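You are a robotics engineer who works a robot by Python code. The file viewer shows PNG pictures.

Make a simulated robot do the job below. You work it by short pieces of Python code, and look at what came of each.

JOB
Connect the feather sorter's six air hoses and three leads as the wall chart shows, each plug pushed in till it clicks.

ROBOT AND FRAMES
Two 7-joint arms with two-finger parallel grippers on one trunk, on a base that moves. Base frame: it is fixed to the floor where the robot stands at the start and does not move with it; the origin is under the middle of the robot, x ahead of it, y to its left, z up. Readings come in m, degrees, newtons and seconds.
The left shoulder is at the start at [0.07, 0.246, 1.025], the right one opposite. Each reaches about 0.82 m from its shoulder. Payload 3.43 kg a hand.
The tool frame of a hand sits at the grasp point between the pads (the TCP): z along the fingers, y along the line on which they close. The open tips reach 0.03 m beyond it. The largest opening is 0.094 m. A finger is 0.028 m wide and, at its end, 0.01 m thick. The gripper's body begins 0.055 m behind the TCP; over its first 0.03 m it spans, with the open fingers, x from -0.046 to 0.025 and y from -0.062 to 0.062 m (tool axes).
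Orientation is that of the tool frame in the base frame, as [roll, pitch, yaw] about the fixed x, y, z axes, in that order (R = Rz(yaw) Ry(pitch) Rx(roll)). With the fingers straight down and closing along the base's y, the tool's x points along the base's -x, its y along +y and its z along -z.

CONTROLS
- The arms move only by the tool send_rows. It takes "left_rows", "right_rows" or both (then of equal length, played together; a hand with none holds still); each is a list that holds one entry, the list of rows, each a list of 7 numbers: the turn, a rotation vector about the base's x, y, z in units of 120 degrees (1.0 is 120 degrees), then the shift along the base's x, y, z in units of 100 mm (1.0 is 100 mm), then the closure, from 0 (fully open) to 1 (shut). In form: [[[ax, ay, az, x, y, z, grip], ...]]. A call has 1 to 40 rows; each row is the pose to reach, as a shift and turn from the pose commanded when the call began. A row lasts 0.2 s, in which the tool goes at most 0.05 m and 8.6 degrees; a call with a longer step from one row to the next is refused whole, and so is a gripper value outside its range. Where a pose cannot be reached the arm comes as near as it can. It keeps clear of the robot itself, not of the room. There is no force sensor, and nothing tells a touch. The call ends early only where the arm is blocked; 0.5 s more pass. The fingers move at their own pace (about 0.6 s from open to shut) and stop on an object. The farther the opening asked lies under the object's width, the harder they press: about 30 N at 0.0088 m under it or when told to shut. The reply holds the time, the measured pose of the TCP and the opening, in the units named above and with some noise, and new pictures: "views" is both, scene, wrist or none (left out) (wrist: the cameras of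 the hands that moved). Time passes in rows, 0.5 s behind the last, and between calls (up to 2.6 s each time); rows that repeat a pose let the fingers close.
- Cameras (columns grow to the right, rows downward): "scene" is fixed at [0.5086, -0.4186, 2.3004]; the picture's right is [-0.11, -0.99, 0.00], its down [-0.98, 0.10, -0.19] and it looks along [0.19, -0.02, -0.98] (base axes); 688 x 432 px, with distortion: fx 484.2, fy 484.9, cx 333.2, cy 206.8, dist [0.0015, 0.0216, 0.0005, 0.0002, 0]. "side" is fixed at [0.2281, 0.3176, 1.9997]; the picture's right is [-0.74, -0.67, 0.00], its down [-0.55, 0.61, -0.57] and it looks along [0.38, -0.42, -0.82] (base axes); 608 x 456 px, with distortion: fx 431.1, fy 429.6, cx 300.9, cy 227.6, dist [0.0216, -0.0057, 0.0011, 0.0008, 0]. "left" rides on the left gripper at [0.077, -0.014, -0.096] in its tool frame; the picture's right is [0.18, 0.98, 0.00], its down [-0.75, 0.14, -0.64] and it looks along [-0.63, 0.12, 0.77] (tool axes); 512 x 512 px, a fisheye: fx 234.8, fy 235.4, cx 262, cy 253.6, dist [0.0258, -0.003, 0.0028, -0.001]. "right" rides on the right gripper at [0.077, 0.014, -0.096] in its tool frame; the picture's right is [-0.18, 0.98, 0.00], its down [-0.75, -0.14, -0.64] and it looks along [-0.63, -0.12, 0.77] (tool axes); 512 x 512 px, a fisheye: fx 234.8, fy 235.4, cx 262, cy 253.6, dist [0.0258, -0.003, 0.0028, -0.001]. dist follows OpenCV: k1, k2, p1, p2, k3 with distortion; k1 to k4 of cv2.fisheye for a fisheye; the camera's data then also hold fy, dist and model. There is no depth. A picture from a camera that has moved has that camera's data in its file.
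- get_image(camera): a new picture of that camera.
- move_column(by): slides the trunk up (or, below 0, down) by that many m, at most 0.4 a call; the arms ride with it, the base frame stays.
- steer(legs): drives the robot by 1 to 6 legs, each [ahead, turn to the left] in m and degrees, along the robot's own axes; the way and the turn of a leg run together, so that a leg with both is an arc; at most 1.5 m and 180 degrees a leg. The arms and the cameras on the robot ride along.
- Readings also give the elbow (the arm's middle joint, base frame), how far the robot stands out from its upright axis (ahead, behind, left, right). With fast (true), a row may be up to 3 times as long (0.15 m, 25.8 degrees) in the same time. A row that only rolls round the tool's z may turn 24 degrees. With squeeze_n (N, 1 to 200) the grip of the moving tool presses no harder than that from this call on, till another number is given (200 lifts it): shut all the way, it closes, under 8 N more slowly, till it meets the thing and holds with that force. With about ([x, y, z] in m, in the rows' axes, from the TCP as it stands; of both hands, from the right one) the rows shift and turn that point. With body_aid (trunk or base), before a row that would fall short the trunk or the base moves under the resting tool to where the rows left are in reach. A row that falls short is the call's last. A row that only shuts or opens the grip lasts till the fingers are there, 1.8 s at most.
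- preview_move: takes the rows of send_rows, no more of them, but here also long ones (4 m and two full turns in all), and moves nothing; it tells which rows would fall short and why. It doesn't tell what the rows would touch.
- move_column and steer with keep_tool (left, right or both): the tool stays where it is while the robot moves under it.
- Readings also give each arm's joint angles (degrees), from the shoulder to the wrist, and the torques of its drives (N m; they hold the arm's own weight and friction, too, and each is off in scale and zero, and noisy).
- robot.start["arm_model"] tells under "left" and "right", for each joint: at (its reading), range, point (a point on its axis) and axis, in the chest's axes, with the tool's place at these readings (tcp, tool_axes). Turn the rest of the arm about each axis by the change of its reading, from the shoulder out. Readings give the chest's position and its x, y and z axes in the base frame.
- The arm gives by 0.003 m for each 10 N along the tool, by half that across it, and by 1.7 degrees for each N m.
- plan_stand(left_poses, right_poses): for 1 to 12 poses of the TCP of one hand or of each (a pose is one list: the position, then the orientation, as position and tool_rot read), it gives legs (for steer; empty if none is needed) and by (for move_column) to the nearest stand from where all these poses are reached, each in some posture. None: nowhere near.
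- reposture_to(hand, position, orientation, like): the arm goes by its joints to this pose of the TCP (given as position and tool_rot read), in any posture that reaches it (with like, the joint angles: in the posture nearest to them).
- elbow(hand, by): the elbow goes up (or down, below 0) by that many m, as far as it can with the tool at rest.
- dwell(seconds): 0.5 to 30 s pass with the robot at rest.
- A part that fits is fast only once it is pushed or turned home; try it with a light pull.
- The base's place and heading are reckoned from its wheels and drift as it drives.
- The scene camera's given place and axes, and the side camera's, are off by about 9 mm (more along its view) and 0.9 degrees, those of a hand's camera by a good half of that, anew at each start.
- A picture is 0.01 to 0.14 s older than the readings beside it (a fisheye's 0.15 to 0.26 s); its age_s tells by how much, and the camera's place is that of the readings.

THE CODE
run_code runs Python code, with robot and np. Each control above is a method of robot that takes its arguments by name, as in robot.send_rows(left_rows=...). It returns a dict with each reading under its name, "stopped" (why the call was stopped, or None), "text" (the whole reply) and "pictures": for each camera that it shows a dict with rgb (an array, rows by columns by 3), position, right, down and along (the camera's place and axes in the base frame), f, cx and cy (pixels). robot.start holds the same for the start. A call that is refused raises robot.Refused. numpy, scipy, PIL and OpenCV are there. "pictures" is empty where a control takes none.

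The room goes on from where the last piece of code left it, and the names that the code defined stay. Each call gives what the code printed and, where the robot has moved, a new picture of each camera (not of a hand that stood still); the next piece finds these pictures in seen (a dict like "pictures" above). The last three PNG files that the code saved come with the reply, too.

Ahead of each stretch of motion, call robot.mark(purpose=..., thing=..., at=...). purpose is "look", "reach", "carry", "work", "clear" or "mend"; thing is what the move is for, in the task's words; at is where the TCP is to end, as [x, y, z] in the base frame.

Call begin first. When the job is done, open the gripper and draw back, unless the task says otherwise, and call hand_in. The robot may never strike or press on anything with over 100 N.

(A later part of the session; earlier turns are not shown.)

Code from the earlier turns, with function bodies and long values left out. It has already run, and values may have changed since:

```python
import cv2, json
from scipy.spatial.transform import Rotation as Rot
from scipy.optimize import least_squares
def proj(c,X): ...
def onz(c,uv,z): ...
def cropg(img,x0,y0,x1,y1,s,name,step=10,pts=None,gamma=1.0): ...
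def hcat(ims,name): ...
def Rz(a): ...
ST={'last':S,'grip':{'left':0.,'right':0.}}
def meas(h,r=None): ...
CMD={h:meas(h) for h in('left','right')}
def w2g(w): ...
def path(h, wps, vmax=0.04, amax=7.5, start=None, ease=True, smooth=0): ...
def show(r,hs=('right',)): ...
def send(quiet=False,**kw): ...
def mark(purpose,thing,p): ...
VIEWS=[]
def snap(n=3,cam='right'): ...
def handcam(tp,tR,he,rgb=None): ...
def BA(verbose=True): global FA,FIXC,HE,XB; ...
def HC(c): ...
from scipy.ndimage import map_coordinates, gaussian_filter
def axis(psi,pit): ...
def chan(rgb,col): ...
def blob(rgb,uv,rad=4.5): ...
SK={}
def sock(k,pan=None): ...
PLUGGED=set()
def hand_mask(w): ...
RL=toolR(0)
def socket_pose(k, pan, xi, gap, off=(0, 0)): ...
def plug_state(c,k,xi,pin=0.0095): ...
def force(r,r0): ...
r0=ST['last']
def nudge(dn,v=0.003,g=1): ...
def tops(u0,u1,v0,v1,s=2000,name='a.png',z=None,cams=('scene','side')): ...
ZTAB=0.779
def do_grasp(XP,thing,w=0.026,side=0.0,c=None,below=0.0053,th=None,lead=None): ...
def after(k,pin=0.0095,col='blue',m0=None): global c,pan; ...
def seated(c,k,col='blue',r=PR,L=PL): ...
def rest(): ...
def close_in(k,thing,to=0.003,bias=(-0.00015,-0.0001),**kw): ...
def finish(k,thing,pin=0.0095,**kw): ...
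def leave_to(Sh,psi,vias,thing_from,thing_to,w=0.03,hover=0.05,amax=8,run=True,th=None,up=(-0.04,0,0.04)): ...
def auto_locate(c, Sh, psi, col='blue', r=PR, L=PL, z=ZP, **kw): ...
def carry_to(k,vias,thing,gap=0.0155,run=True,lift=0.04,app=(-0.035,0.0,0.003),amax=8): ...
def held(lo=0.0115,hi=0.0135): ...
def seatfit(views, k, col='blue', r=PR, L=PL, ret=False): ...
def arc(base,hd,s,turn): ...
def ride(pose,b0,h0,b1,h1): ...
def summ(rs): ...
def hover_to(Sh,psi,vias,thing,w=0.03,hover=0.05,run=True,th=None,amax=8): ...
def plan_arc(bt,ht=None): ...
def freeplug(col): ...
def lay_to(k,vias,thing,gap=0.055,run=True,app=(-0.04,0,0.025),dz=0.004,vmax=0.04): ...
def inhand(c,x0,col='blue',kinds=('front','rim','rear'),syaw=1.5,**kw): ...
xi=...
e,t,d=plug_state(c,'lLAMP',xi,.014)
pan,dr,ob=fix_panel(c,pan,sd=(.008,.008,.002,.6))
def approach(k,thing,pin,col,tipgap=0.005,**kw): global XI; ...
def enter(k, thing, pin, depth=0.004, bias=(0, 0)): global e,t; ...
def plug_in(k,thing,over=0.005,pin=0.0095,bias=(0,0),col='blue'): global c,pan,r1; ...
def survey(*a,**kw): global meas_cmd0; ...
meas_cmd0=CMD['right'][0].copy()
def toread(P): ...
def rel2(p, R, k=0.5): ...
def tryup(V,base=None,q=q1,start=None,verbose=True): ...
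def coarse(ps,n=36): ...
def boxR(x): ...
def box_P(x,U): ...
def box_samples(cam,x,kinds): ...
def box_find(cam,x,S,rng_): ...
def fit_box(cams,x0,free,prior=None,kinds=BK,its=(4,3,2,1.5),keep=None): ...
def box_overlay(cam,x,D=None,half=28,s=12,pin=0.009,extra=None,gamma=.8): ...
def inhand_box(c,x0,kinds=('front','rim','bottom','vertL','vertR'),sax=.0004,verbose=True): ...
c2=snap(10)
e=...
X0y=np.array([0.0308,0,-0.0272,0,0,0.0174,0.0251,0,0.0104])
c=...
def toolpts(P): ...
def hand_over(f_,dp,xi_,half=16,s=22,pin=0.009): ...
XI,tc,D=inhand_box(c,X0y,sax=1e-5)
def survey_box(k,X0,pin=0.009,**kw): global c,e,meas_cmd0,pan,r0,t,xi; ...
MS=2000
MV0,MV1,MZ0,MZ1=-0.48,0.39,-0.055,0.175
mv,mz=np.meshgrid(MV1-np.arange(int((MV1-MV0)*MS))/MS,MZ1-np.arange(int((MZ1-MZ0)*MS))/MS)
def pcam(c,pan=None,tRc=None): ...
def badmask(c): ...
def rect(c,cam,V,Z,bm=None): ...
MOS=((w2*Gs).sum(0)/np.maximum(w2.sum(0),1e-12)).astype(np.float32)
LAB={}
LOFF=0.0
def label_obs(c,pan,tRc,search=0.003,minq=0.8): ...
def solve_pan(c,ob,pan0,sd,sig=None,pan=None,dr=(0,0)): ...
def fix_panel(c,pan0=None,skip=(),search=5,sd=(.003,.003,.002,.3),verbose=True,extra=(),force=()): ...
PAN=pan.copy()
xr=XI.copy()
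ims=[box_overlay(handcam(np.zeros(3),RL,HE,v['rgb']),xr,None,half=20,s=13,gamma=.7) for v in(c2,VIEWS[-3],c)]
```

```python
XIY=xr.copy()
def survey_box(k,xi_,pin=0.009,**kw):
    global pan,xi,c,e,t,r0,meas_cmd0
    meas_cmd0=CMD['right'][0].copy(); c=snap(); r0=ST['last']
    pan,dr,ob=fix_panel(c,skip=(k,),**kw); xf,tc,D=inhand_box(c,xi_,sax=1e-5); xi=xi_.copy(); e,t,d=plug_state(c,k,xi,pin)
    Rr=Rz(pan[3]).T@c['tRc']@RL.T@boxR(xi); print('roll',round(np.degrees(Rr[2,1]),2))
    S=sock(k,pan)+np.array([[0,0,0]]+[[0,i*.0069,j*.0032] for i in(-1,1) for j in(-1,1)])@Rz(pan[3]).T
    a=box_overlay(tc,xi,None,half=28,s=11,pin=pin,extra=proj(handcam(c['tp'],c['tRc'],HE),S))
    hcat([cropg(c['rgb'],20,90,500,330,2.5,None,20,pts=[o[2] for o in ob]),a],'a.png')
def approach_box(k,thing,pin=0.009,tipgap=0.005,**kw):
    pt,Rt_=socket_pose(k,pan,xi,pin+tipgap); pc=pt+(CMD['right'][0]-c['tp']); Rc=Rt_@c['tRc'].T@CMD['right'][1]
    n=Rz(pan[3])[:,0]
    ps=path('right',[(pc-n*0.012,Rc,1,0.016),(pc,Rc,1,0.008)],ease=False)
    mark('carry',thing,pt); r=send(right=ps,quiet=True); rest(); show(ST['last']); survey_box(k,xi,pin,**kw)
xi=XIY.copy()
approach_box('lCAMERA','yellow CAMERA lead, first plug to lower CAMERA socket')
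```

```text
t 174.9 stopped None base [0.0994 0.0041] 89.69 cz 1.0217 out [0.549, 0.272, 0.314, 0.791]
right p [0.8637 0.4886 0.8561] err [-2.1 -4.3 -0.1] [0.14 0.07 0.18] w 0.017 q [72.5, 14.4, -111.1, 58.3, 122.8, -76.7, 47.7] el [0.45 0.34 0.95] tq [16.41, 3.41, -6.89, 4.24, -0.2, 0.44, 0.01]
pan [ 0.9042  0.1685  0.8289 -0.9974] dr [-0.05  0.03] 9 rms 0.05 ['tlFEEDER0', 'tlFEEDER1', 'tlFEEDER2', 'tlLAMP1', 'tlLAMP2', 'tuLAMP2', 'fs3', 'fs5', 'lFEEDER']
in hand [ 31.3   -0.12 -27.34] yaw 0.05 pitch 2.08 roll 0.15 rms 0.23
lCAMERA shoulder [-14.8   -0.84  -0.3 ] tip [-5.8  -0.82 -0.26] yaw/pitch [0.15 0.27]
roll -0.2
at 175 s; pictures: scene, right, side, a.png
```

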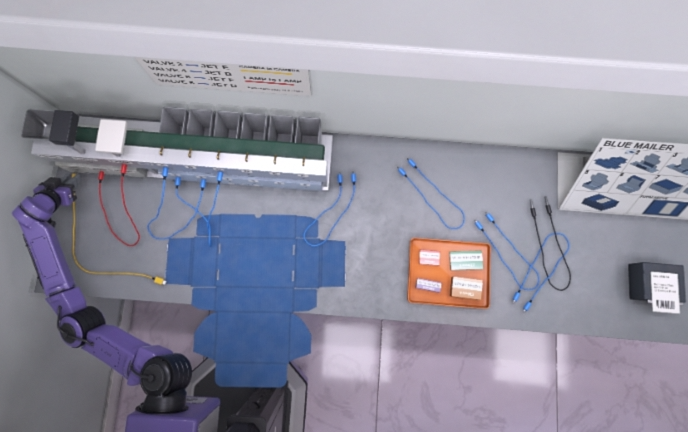

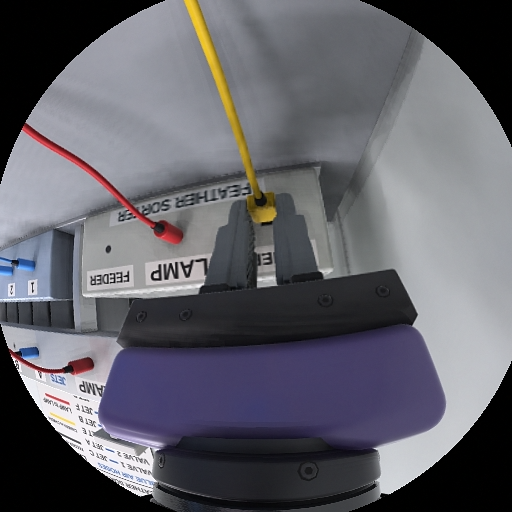

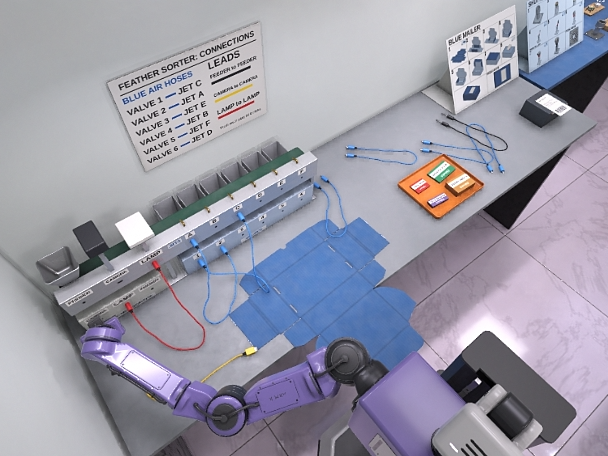

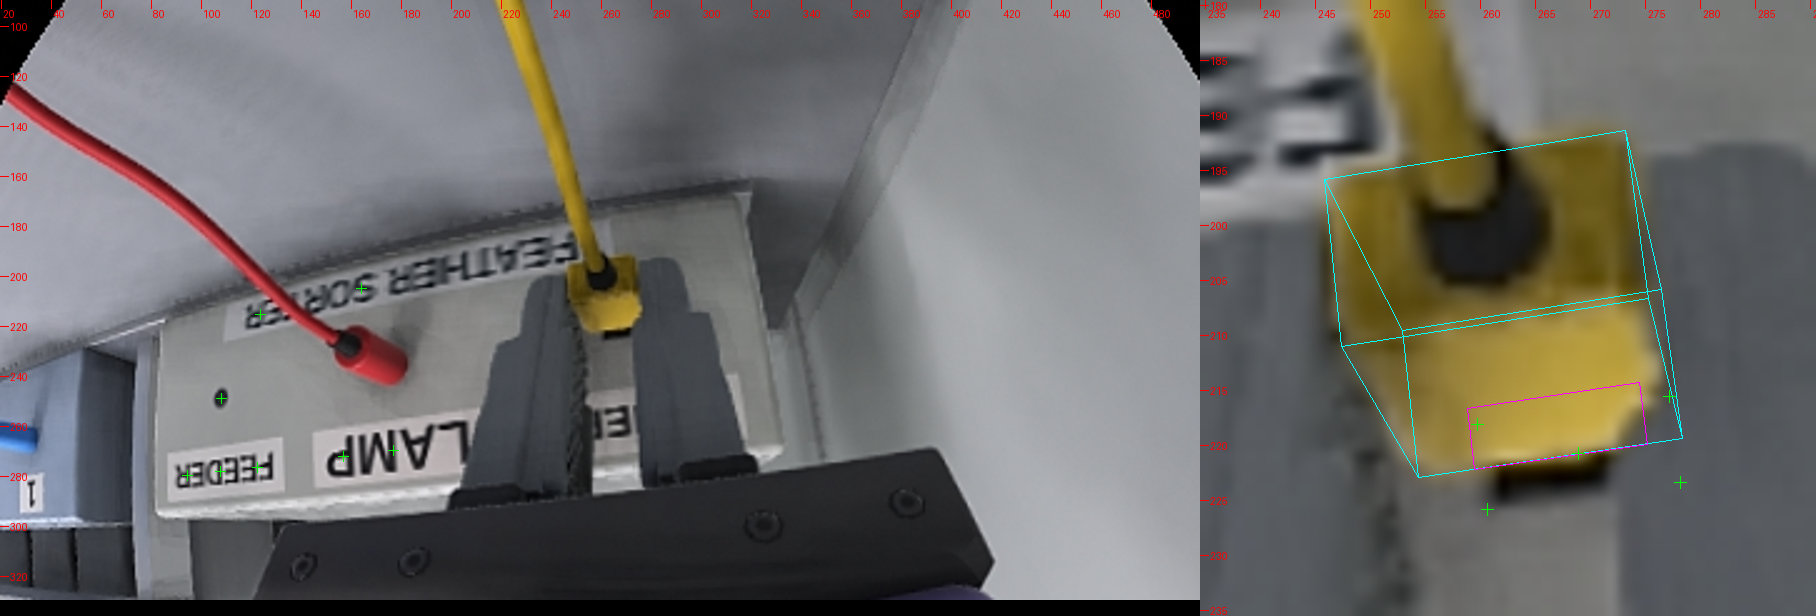

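```python
th_='yellow CAMERA lead, first plug'
ok=enter('lCAMERA',th_,0.009,depth=0.004,bias=(0.0002,0.0)); print(ok)
if ok: finish('lCAMERA',th_,pin=0.009)
else:
    rest(); after('lCAMERA',0.009)
box_overlay(handcam(np.zeros(3),RL,HE,c['rgb']),xi,None,half=36,s=11).save('a.png')
```

```text
t 176.1 stopped None base [0.0994 0.0041] 89.69 cz 1.0218 out [0.551, 0.272, 0.315, 0.799]
right p [0.8724 0.4906 0.8564] err [-3.2 -3.1 -0. ] [-0.09  0.28 -0.11] w 0.017 q [73.4, 16.8, -110.9, 54.5, 121.9, -76.3, 48.9] el [0.46 0.34 0.96] tq [16.8, 5.03, -6.05, 4.17, -0.14, 1.08, -0.06]
  asked 9.8 went 8.6 F [ 6.5  2.3 -1.6]
True
t 177.2 stopped None base [0.0985 0.0048] 89.49 cz 1.0217 out [0.551, 0.272, 0.317, 0.806]
right p [0.8798 0.4905 0.8573] err [-5.8 -2.8  0.9] [-0.31  0.88 -0.1 ] w 0.017 q [74.6, 19.4, -110.6, 50.4, 120.9, -76.4, 50.2] el [0.47 0.33 0.96] tq [18.65, 6.98, -8.27, 4.73, -0.25, 2.85, -0.06]
  F [16.2  7.4  0.9] cmd-read along 3.7
lCAMERA shoulder [0.   0.39 0.32] tip [9.   0.38 0.24] yaw/pitch [-0.06 -0.51]
t 178.3 stopped None base [0.0984 0.005 ] 89.49 cz 1.0233 out [0.551, 0.272, 0.315, 0.806]
right p [0.8795 0.4904 0.857 ] err [-0.4 -3.1  0.6] [-0.09  0.28 -0.11] w 0.017 q [72.9, 18.6, -112.3, 52.4, 123.5, -76.7, 49.9] el [0.47 0.33 0.96] tq [16.55, 2.92, -6.71, 4.26, 0.05, 0.97, -0.04]
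  F [ 1.   1.4 -0.3] cmd-read along -1.7
lCAMERA shoulder [-0.21  0.44  0.37] tip [8.79 0.45 0.34] yaw/pitch [ 0.06 -0.23]
HELD
at 178 s; pictures: scene, right, side, a.png
```

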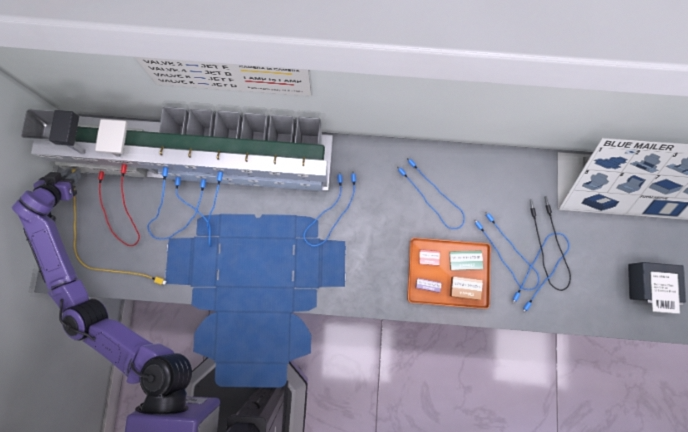

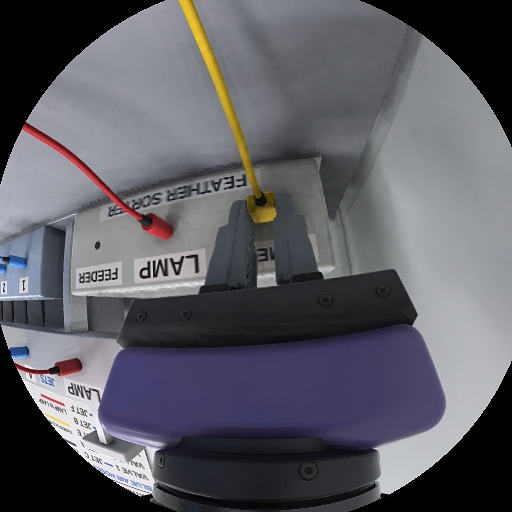

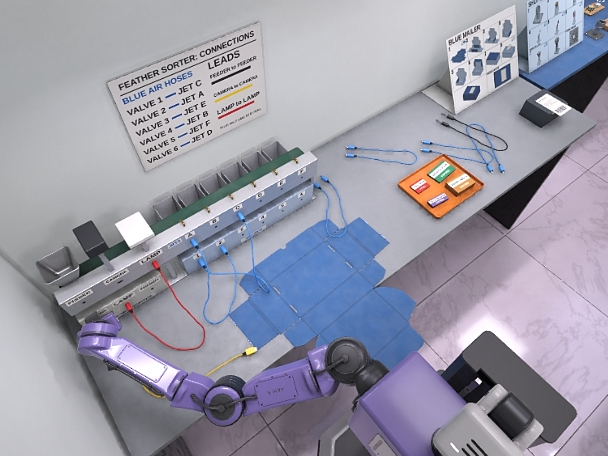

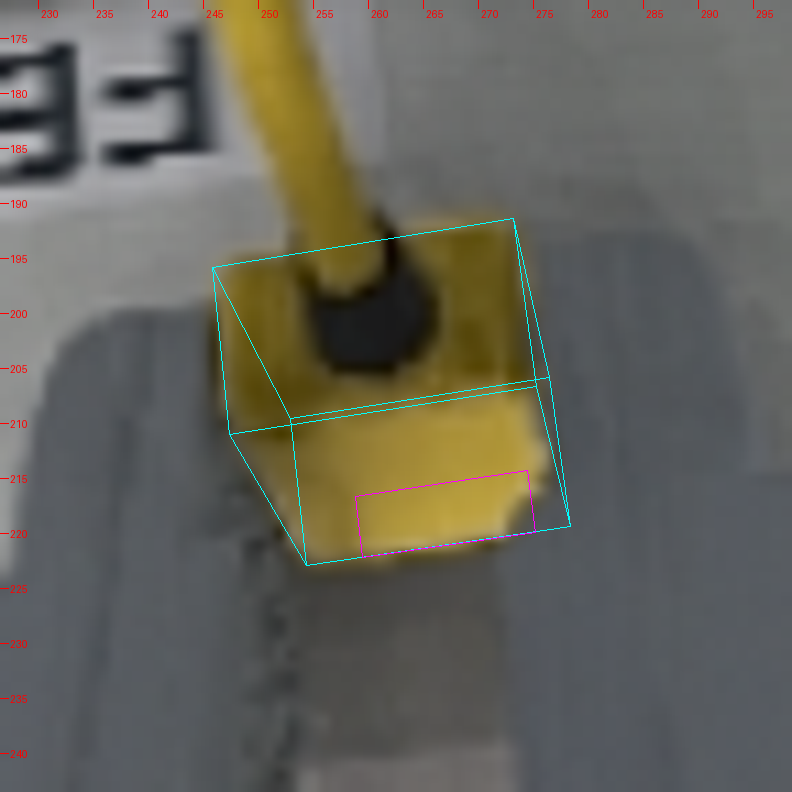

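```python
ps=nudge(-0.0028,v=0.0035); mark('work','light pull on '+th_,ps[-1][0]); send(right=ps); e3=after('lCAMERA',0.009)
```

```text
t 179.0 stopped None base [0.0984 0.005 ] 89.49 cz 1.0233 out [0.55, 0.272, 0.314, 0.806]
right p [0.8788 0.4903 0.8581] err [ 1.7 -3.1  1.7] [ 0.21 -0.23  0.15] w 0.017 q [72.6, 18.0, -112.3, 53.4, 123.5, -76.2, 49.5] el [0.46 0.33 0.95] tq [15.33, 1.87, -5.59, 2.96, 0.16, -0.12, 0.01]
  F [-2.5  0.1 -3.1] cmd-read along -3.8
lCAMERA shoulder [-0.32  0.41  0.36] tip [8.67 0.44 0.43] yaw/pitch [0.23 0.43]
at 179 s; pictures: scene, side
```

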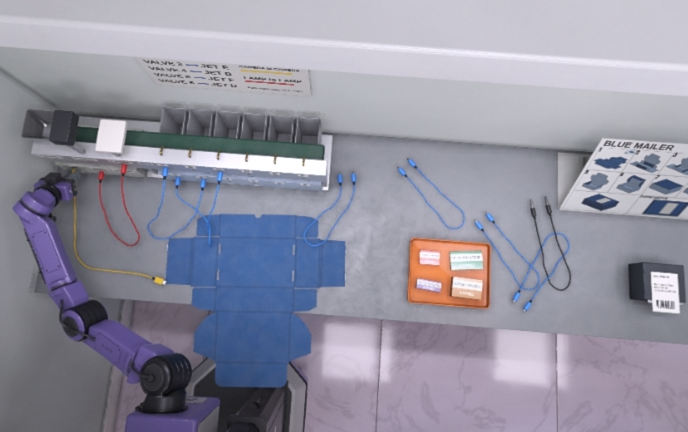

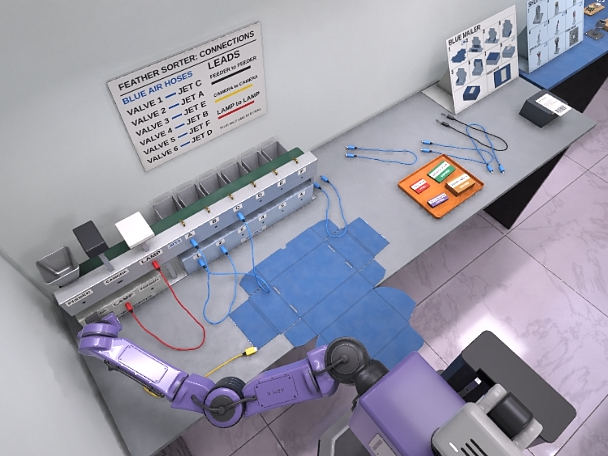

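```python
PLUGGED.add('lCAMERA'); PAN=pan.copy(); print(PAN)
tops(0.5,0.68,0.12,0.33,3600,'a.png',z=0.787)
```

```text
[ 0.9043  0.1693  0.8303 -1.1057]
at 179 s; pictures: a.png
```

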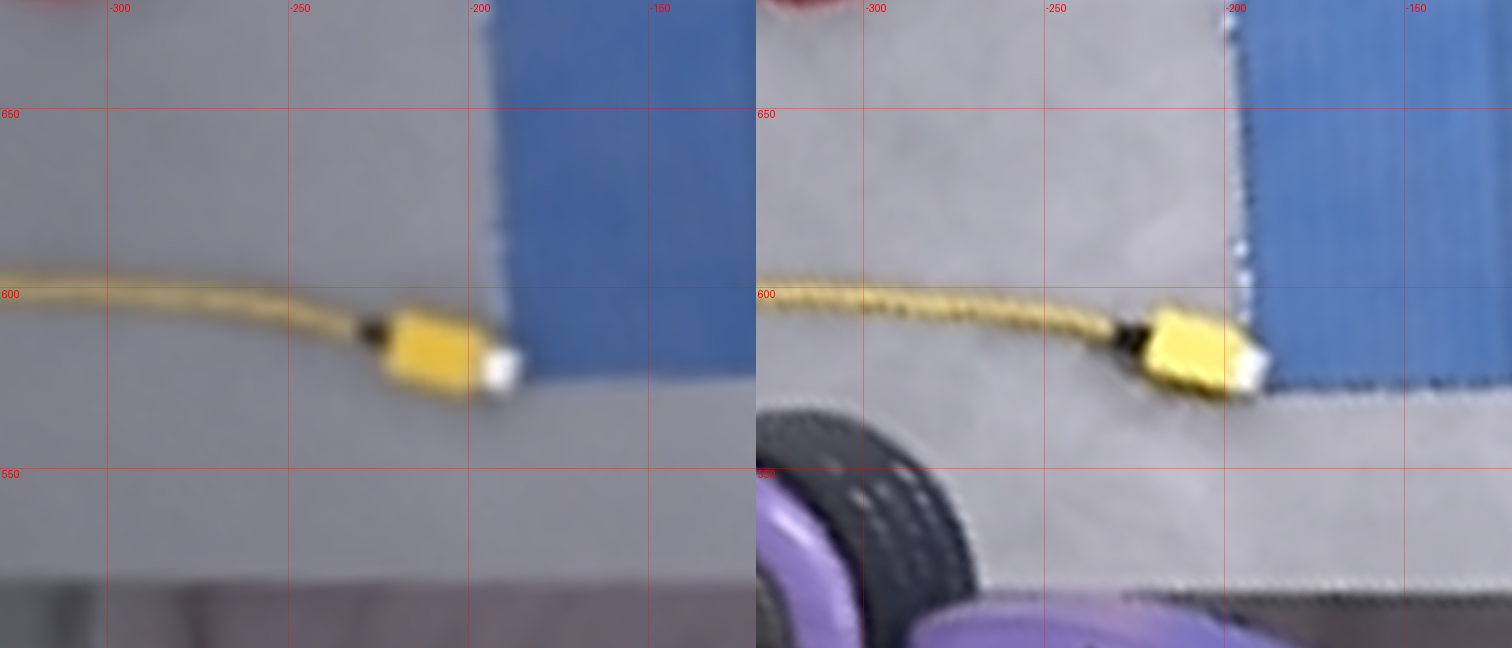

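```python
def release_rows(w=0.03,back=0.002):
    p0,R0=CMD['right']; p=p0+Rz(PAN[3])[:,0]*back; w0=ST['last']['right_grip_width']; g=w2g(max(w,w0+0.014))
    return [(p,R0,w2g(w0-0.001)),(p,R0,g),(p+[-0.002,0,0.002],R0,g)]
YS2=np.r_[toread([0.579,0.198]),0.785]; print(YS2)
cc=leave_to(YS2,-104,[([0.73,0.40,0.95],-30),([0.61,0.27,0.92],-85)],'yellow CAMERA lead, first plug','yellow CAMERA lead, second plug',w=0.036,run=False)
```

```text
[0.5813 0.1938 0.785 ]
sim ok True end q [  80.  -18.  -95.  115.  100. -123.  135.] el [0.28 0.35 0.98] clear 0.024 ('hand', 'sorter')
preview 20 every row is in reach
at 179 s; pictures: scene, side
```

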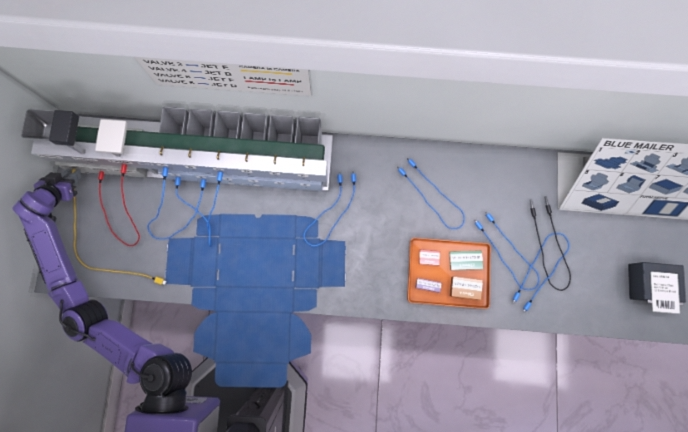

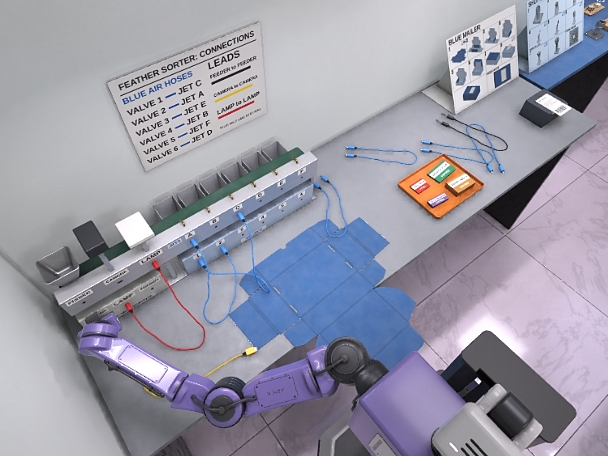

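```python
cc=leave_to(YS2,-104,[([0.73,0.40,0.95],-30),([0.61,0.27,0.92],-85)],'yellow CAMERA lead, first plug','yellow CAMERA lead, second plug',w=0.036)
def locate_box(c,Sh,psi,zt=ZTAB+0.001,free=(0,1,2,3,4,7),zsd=.001):
    hc=HC(c); ch,_=chan(c['rgb'],'yellow'); q=proj(hc,np.r_[Sh[:2],zt+.0052]-axis(psi,0)*.0125)[0]
    m=(ch>35).astype(np.uint8)*(1-hand_mask(c['w'])); m=cv2.morphologyEx(m,cv2.MORPH_OPEN,cv2.getStructuringElement(cv2.MORPH_ELLIPSE,(13,13)))
    n,lab,st,ce=cv2.connectedComponentsWithStats(m); j=1+np.argmin(np.linalg.norm(ce[1:]-q,axis=1)); ctr=onz(hc,ce[j],zt+.0056)[0]
    x0=np.r_[ctr[:2]+axis(psi,0)[:2]*.0125,zt+.0052,psi,0,0.0174,0.0251,0,0.0104]
    x,rms,D=fit_box([hc],x0,free,prior=lambda y:[(y[2]-zt-.0052)/zsd,y[4]/2,y[7]/4],its=(5,4,3,2,1.5)); print(x.round(4),round(rms,2))
    box_overlay(hc,x,D[0],half=30,s=14).save('a.png'); return x
XP=locate_box(cc,YS2,-104)
```

```text
sim ok True end q [  80.  -18.  -95.  115.  100. -123.  135.] el [0.28 0.35 0.98] clear 0.024 ('hand', 'sorter')
preview 20 every row is in reach
t 184.3 stopped None base [0.0985 0.0049] 89.49 cz 1.0233 out [0.417, 0.272, 0.315, 0.575]
right p [0.5877 0.2232 0.8632] err [-1.5 -2.4  1.2] [-0.12 -0.05  0.16] w 0.0351 q [79.4, -18.9, -95.7, 116.6, 100.5, -123.3, 134.0] el [0.28 0.36 0.98] tq [13.19, 1.39, -7.85, 1.24, -0.55, -0.25, -0.03]
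[   0.5802    0.193     0.787  -106.4765    0.3178    0.0174    0.0251    0.2202    0.0104] 0.22
at 184 s; pictures: scene, right, side, b.png, a.png
```

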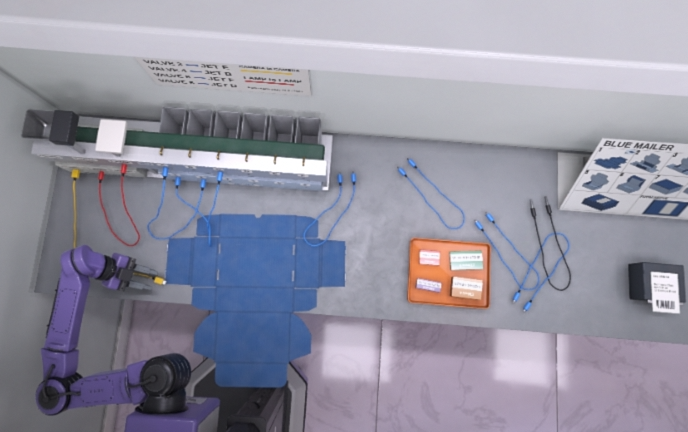

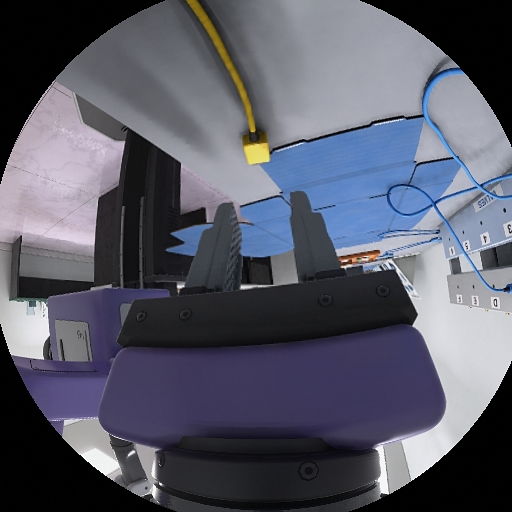

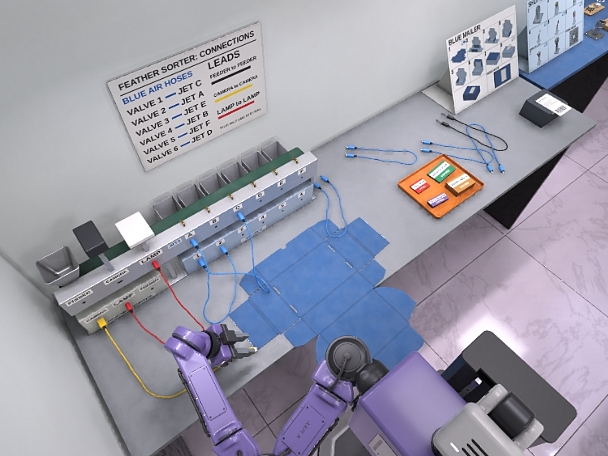

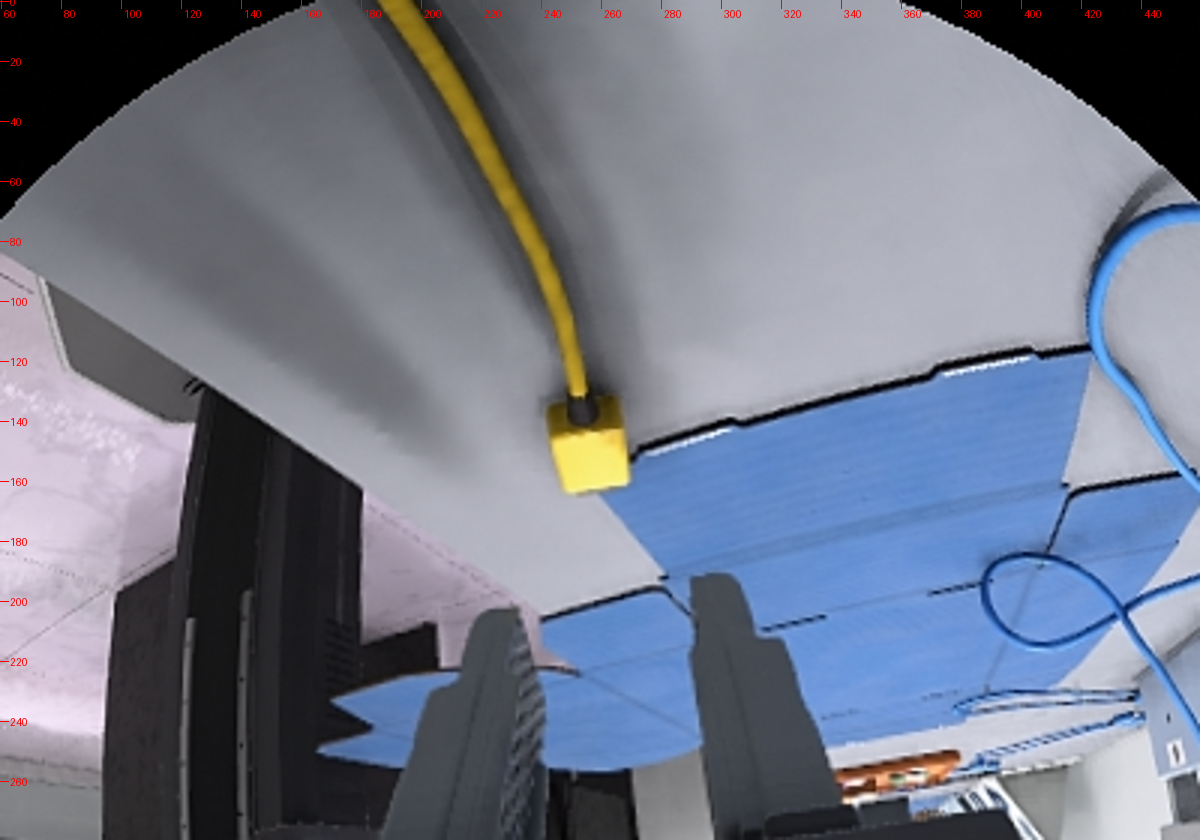

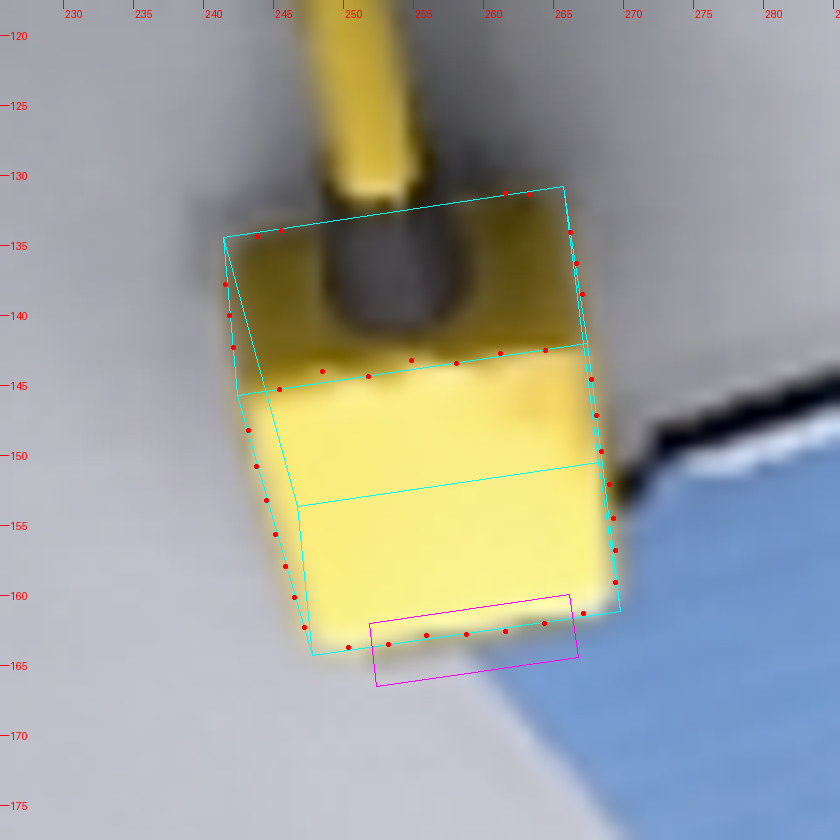

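```python
XP=locate_box(cc,YS2,-106,zt=0.7806,zsd=1e-4)
X0b,c=do_grasp(XP,'yellow CAMERA lead, second plug',w=0.031,below=0.0041,c=0.0033)
c2=snap(6)
for ax in(0.030,0.0313,0.033):
    X0y[0]=ax; XI,tc,D=inhand_box(c2,X0y,sax=1e-5)
X0y[0]=0.0313; XI,tc,D=inhand_box(c2,X0y,sax=1e-5)
hcat([cropg(c2['rgb'],222,180,302,240,10,None,5,gamma=.6),box_overlay(tc,XI,D[0],pin=.009)],'a.png')
```

```text
[   0.5797    0.1915    0.7859 -106.5526    0.6169    0.0174    0.0251    0.0615    0.0104] 0.25
sim ok True end q [  77.  -17.  -90.  113.  105. -120.  138.] el [0.29 0.35 0.96] clear 0.038 ('hand', 'bench')
t 186.1 stopped None base [0.0985 0.0049] 89.49 cz 1.0214 out [0.417, 0.272, 0.314, 0.582]
right p [0.5889 0.2243 0.8126] err [-1.8 -1.6  0.1] [-0.07  0.1   0.07] w 0.0171 q [78.1, -17.8, -88.9, 114.6, 103.1, -119.0, 137.3] el [0.29 0.36 0.96] tq [13.28, 1.61, -7.88, 1.57, -0.56, -0.28, 0.01]
expected in hand [ 34.    0.6 -26.7]
in hand [ 30.     0.41 -25.33] yaw -0.07 pitch -0.05 roll 0.08 rms 0.31
in hand [ 31.3    0.3  -25.75] yaw -0.06 pitch 0.24 roll 0.08 rms 0.3
in hand [ 33.     0.12 -26.28] yaw -0.02 pitch 0.6 roll 0.1 rms 0.31
in hand [ 31.3    0.3  -25.75] yaw -0.06 pitch 0.24 roll 0.08 rms 0.3
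at 186 s; pictures: scene, right, side, a.png
```

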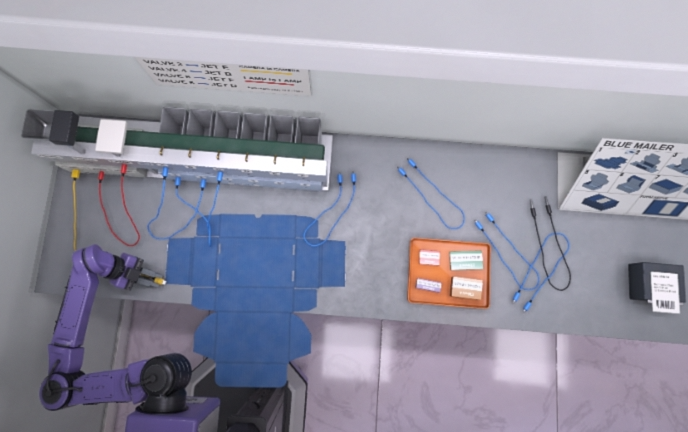

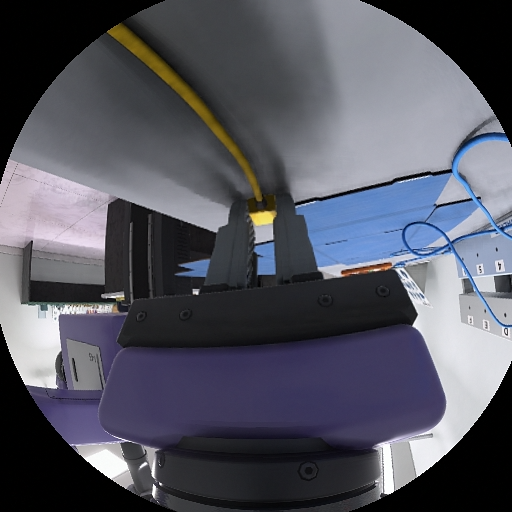

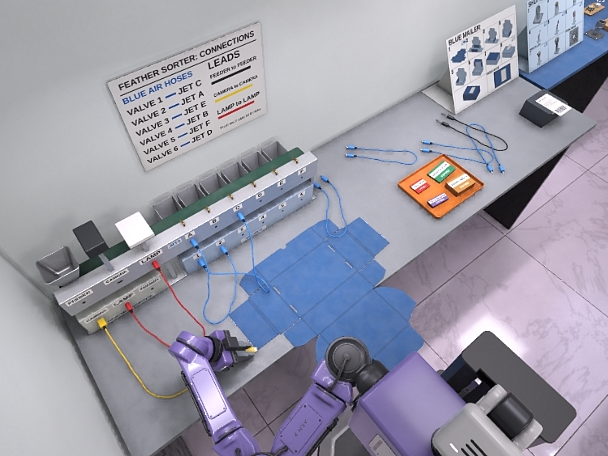

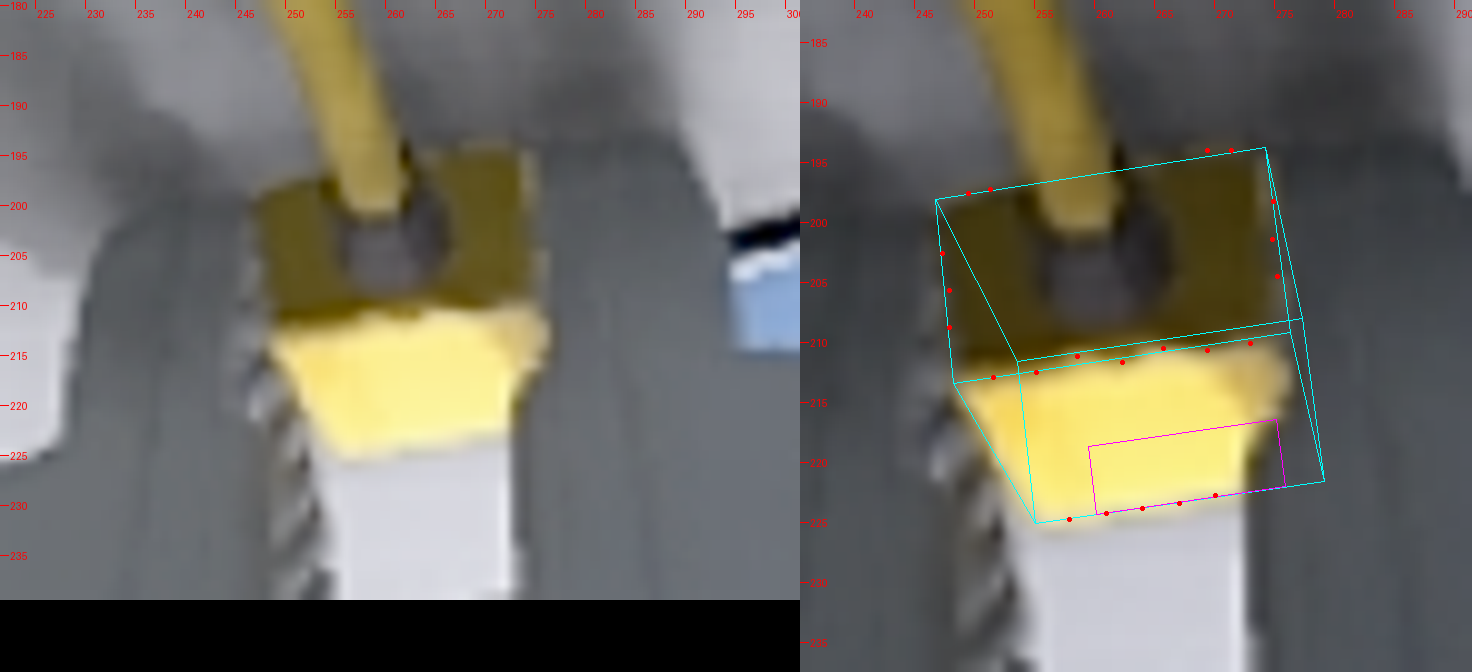

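```python
X0y[0]=0.0338; XI,tc,D=inhand_box(c2,X0y,sax=1e-5); XI[4]=0.4; XI[1]=0; XIY=XI.copy()
ok=carry_to('uCAMERA',[([0.60,0.24,0.88],-82),([0.68,0.34,0.94],-38),([0.78,0.385,0.95],-8)],'yellow CAMERA lead, second plug to upper CAMERA socket',gap=0.0165)
if ok: survey_box('uCAMERA',XIY)
```

```text
in hand [ 33.8    0.04 -26.54] yaw 0.02 pitch 0.75 roll 0.11 rms 0.33
sim ok True end q [  68.   18. -126.   81.  150. -104.   41.] el [0.46 0.33 0.94] clear 0.049 ('hand', 'lamp')
q6 [-120, -122, -134, -132, -128, -124, -118, -113, -108, -105]
preview 20 every row is in reach
t 192.1 stopped None base [0.0985 0.0049] 89.49 cz 1.0224 out [0.443, 0.272, 0.314, 0.786]
right p [0.8602 0.3872 0.9705] err [ 1.7 -3.  -1.6] [ 0.08 -0.1  -0.02] w 0.0171 q [149.0, 20.2, -51.6, 82.3, -12.0, -39.5, 66.6] el [0.47 0.23 1.24] tq [11.5, -9.7, -1.9, -8.15, -0.26, 0.26, -0.01]
pan [ 0.9053  0.1693  0.828  -1.1168] dr [-0.03 -0.06] 22 rms 0.06 ['tV1', 'tA', 'tB', 'tlFEEDER0', 'tlFEEDER1', 'tlFEEDER2', 'tlLAMP0', 'tlLAMP1', 'tlLAMP2', 'tlCAMERA0', 'tlCAMERA1', 'tlCAMERA2', 'tuLAMP1', 'tuLAMP2', 'tuFEEDER0', 'tuFEEDER1', 'tuFEEDER2', 'fs1', 'fs4', 'B', 'lFEEDER', 'uFEEDER']
in hand [ 33.8   -0.13 -26.46] yaw 0.14 pitch 1.69 roll 0.16 rms 0.35
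uCAMERA shoulder [-15.69  -3.02   0.8 ] tip [-6.69 -3.02  0.83] yaw/pitch [-0.01  0.16]
roll 0.16
at 192 s; pictures: scene, right, side, a.png
```

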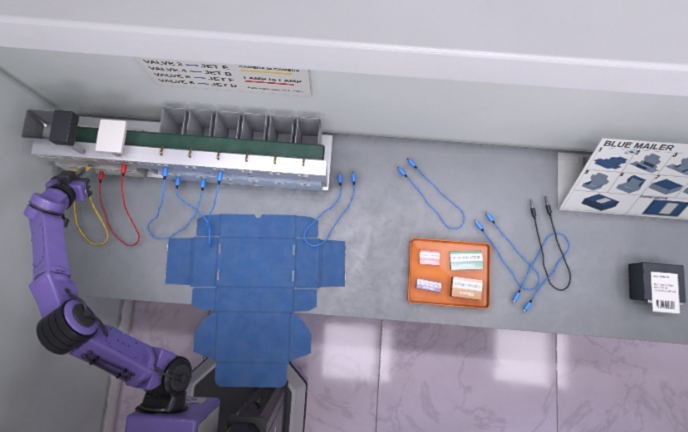

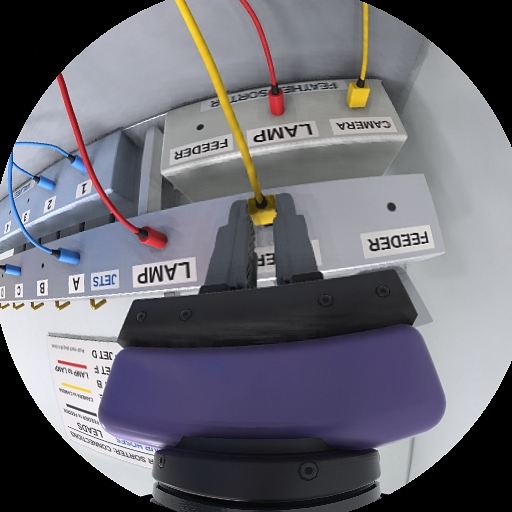

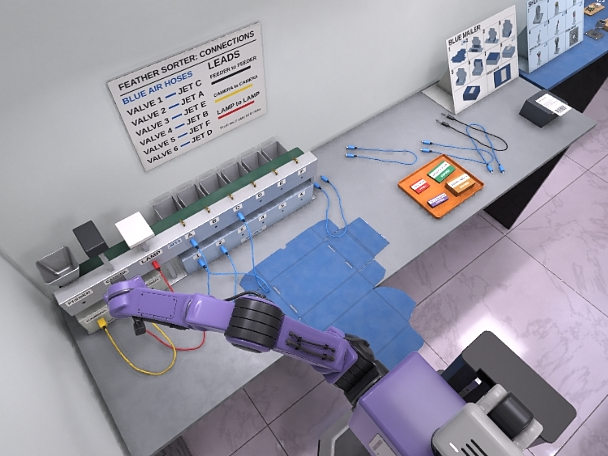

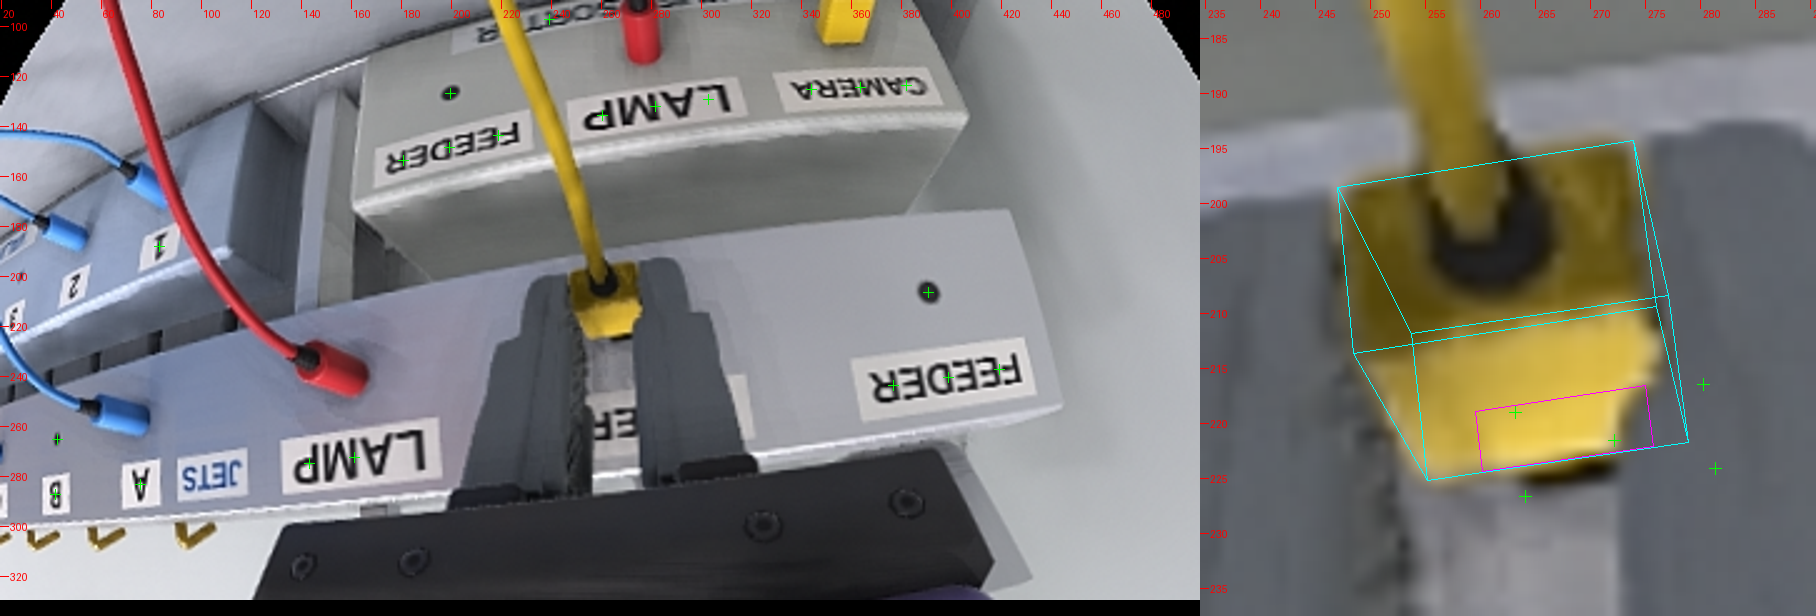

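```python
th_='yellow CAMERA lead, second plug'
def pull_check(k,thing,pin=0.0095,by=0.0028):
    slack=(CMD['right'][0]-meas('right')[0])[0]-(meas_cmd0-meas('right',r0)[0])[0]
    ps=nudge(-slack-by,v=0.0035); mark('work','light pull on '+thing,ps[-1][0]); send(right=ps); return after(k,pin)
ok=enter('uCAMERA',th_,0.009,depth=0.004,bias=(0.0001,0.0001)); print(ok)
if ok: finish('uCAMERA',th_,pin=0.009)
else:
    rest(); after('uCAMERA',0.009)
box_overlay(handcam(np.zeros(3),RL,HE,c['rgb']),xi,None,half=36,s=11).save('a.png')
```

```text
t 193.1 stopped None base [0.0985 0.0049] 89.49 cz 1.0223 out [0.447, 0.272, 0.315, 0.795]
right p [0.8671 0.39   0.9711] err [-2.2 -3.1 -0.3] [ 0.08 -0.   -0.02] w 0.0171 q [147.9, 22.1, -51.0, 79.2, -11.4, -40.8, 66.3] el [0.48 0.23 1.23] tq [11.17, -8.94, -2.14, -9.23, -0.33, 0.55, -0.03]
  asked 10.7 went 6.8 F [ 5.5  2.3 -1.4]
False
  F [3.4 1.  0.4] cmd-read along 3.6
uCAMERA shoulder [-7.29  1.33  0.31] tip [1.71 1.33 0.32] yaw/pitch [-0.    0.06]
at 194 s; pictures: scene, right, side, a.png
```

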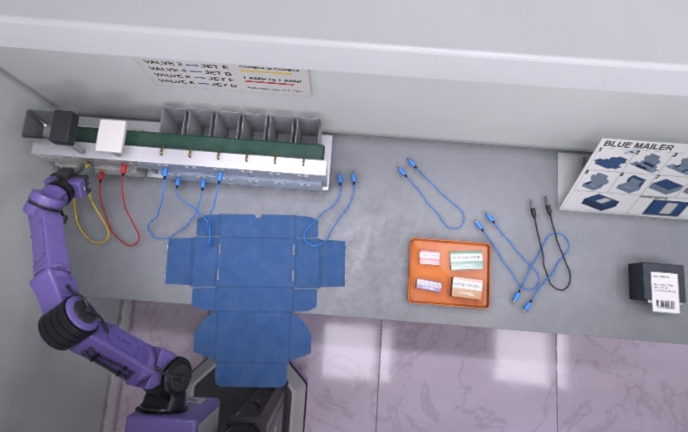

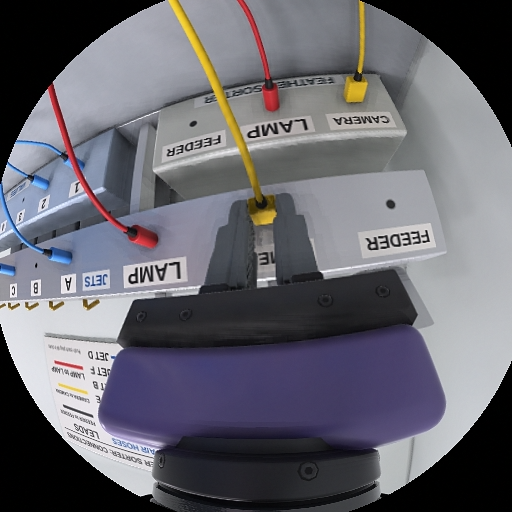

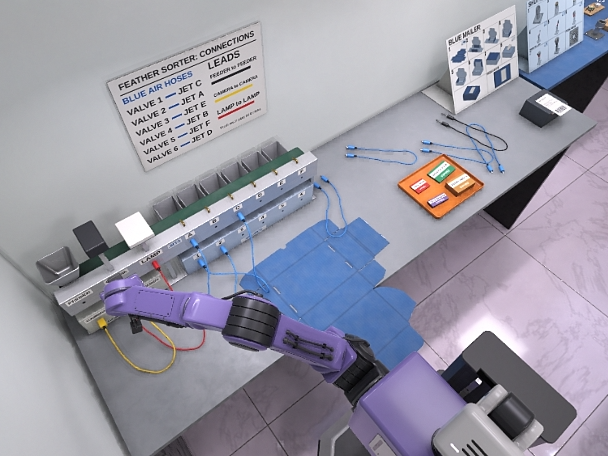

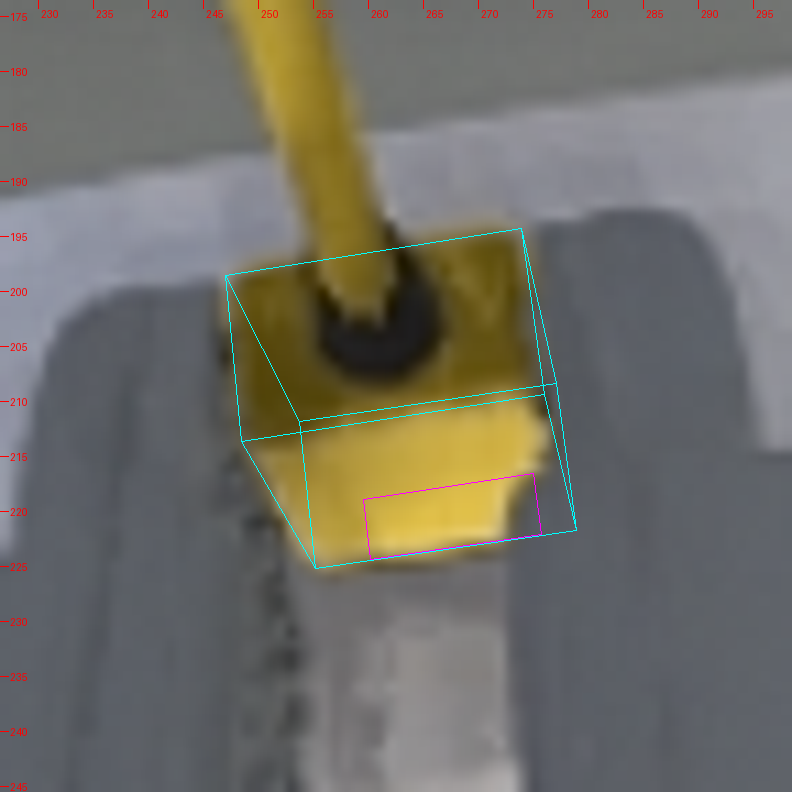

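```python
Rp=Rz(pan[3]); p0,R0=CMD['right']; n=Rp[:,0]; lat=Rp@np.array([0,-0.0013,-0.0001])
a=p0+lat-n*0.0025; b=p0+lat+n*0.0025
mark('work','push '+th_+' in',b); send(right=[(a,R0,1),(a,R0,1),(a*.5+b*.5,R0,1),(b,R0,1)]); rest(); e2=after('uCAMERA',0.009)
```

```text
t 194.9 stopped None base [0.0985 0.0049] 89.49 cz 1.0223 out [0.446, 0.272, 0.315, 0.796]
right p [0.8699 0.3901 0.9719] err [-1.8 -1.7  0.6] [-0.07  0.4   0.05] w 0.0171 q [148.2, 22.7, -51.0, 78.5, -11.2, -41.6, 65.9] el [0.48 0.22 1.23] tq [12.16, -8.99, -2.99, -9.81, -0.61, 0.75, -0.07]
  F [7.9 1.2 0.4] cmd-read along 3.5
uCAMERA shoulder [-6.01  0.29  0.41] tip [2.99 0.28 0.34] yaw/pitch [-0.02 -0.4 ]
at 195 s; pictures: scene, side
```

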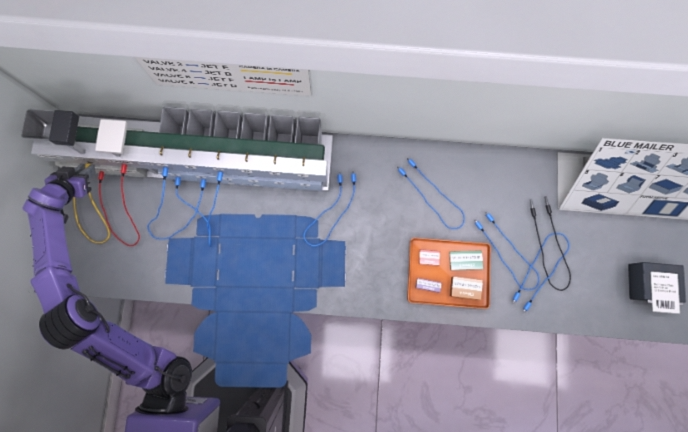

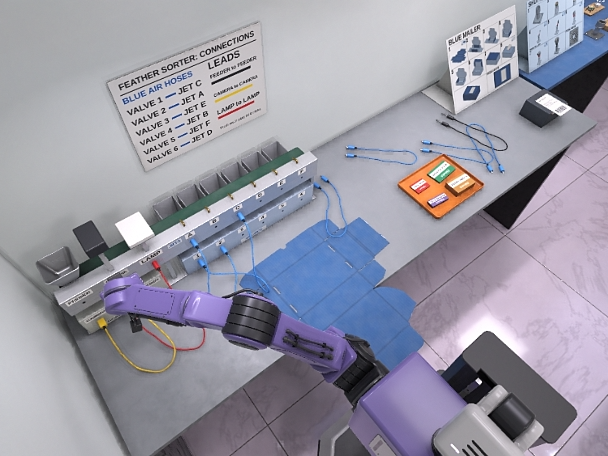

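```python
m0=meas('right')[0]; ps=nudge(0.004,v=0.003); mark('work','push '+th_+' home',ps[-1][0]); send(right=ps); print('went',((meas('right')[0]-m0)@n*1e3).round(1))
e2=after('uCAMERA',0.009)
box_overlay(handcam(np.zeros(3),RL,HE,c['rgb']),xi,None,half=36,s=11).save('a.png')
```

```text
t 196.1 stopped None base [0.0985 0.0049] 89.49 cz 1.022 out [0.446, 0.272, 0.316, 0.798]
right p [0.87   0.3903 0.9727] err [-5.7 -1.5  1.4] [0.01 0.6  0.02] w 0.0171 q [148.3, 23.4, -50.8, 77.7, -11.0, -42.1, 65.5] el [0.49 0.23 1.23] tq [11.72, -9.07, -4.83, -11.2, -1.08, 1.01, -0.04]
went 0.1
  F [12.6  1.4  1. ] cmd-read along 7.4
uCAMERA shoulder [-5.03  0.33  0.41] tip [3.97 0.34 0.33] yaw/pitch [ 0.06 -0.48]
at 196 s; pictures: scene, side, a.png
```

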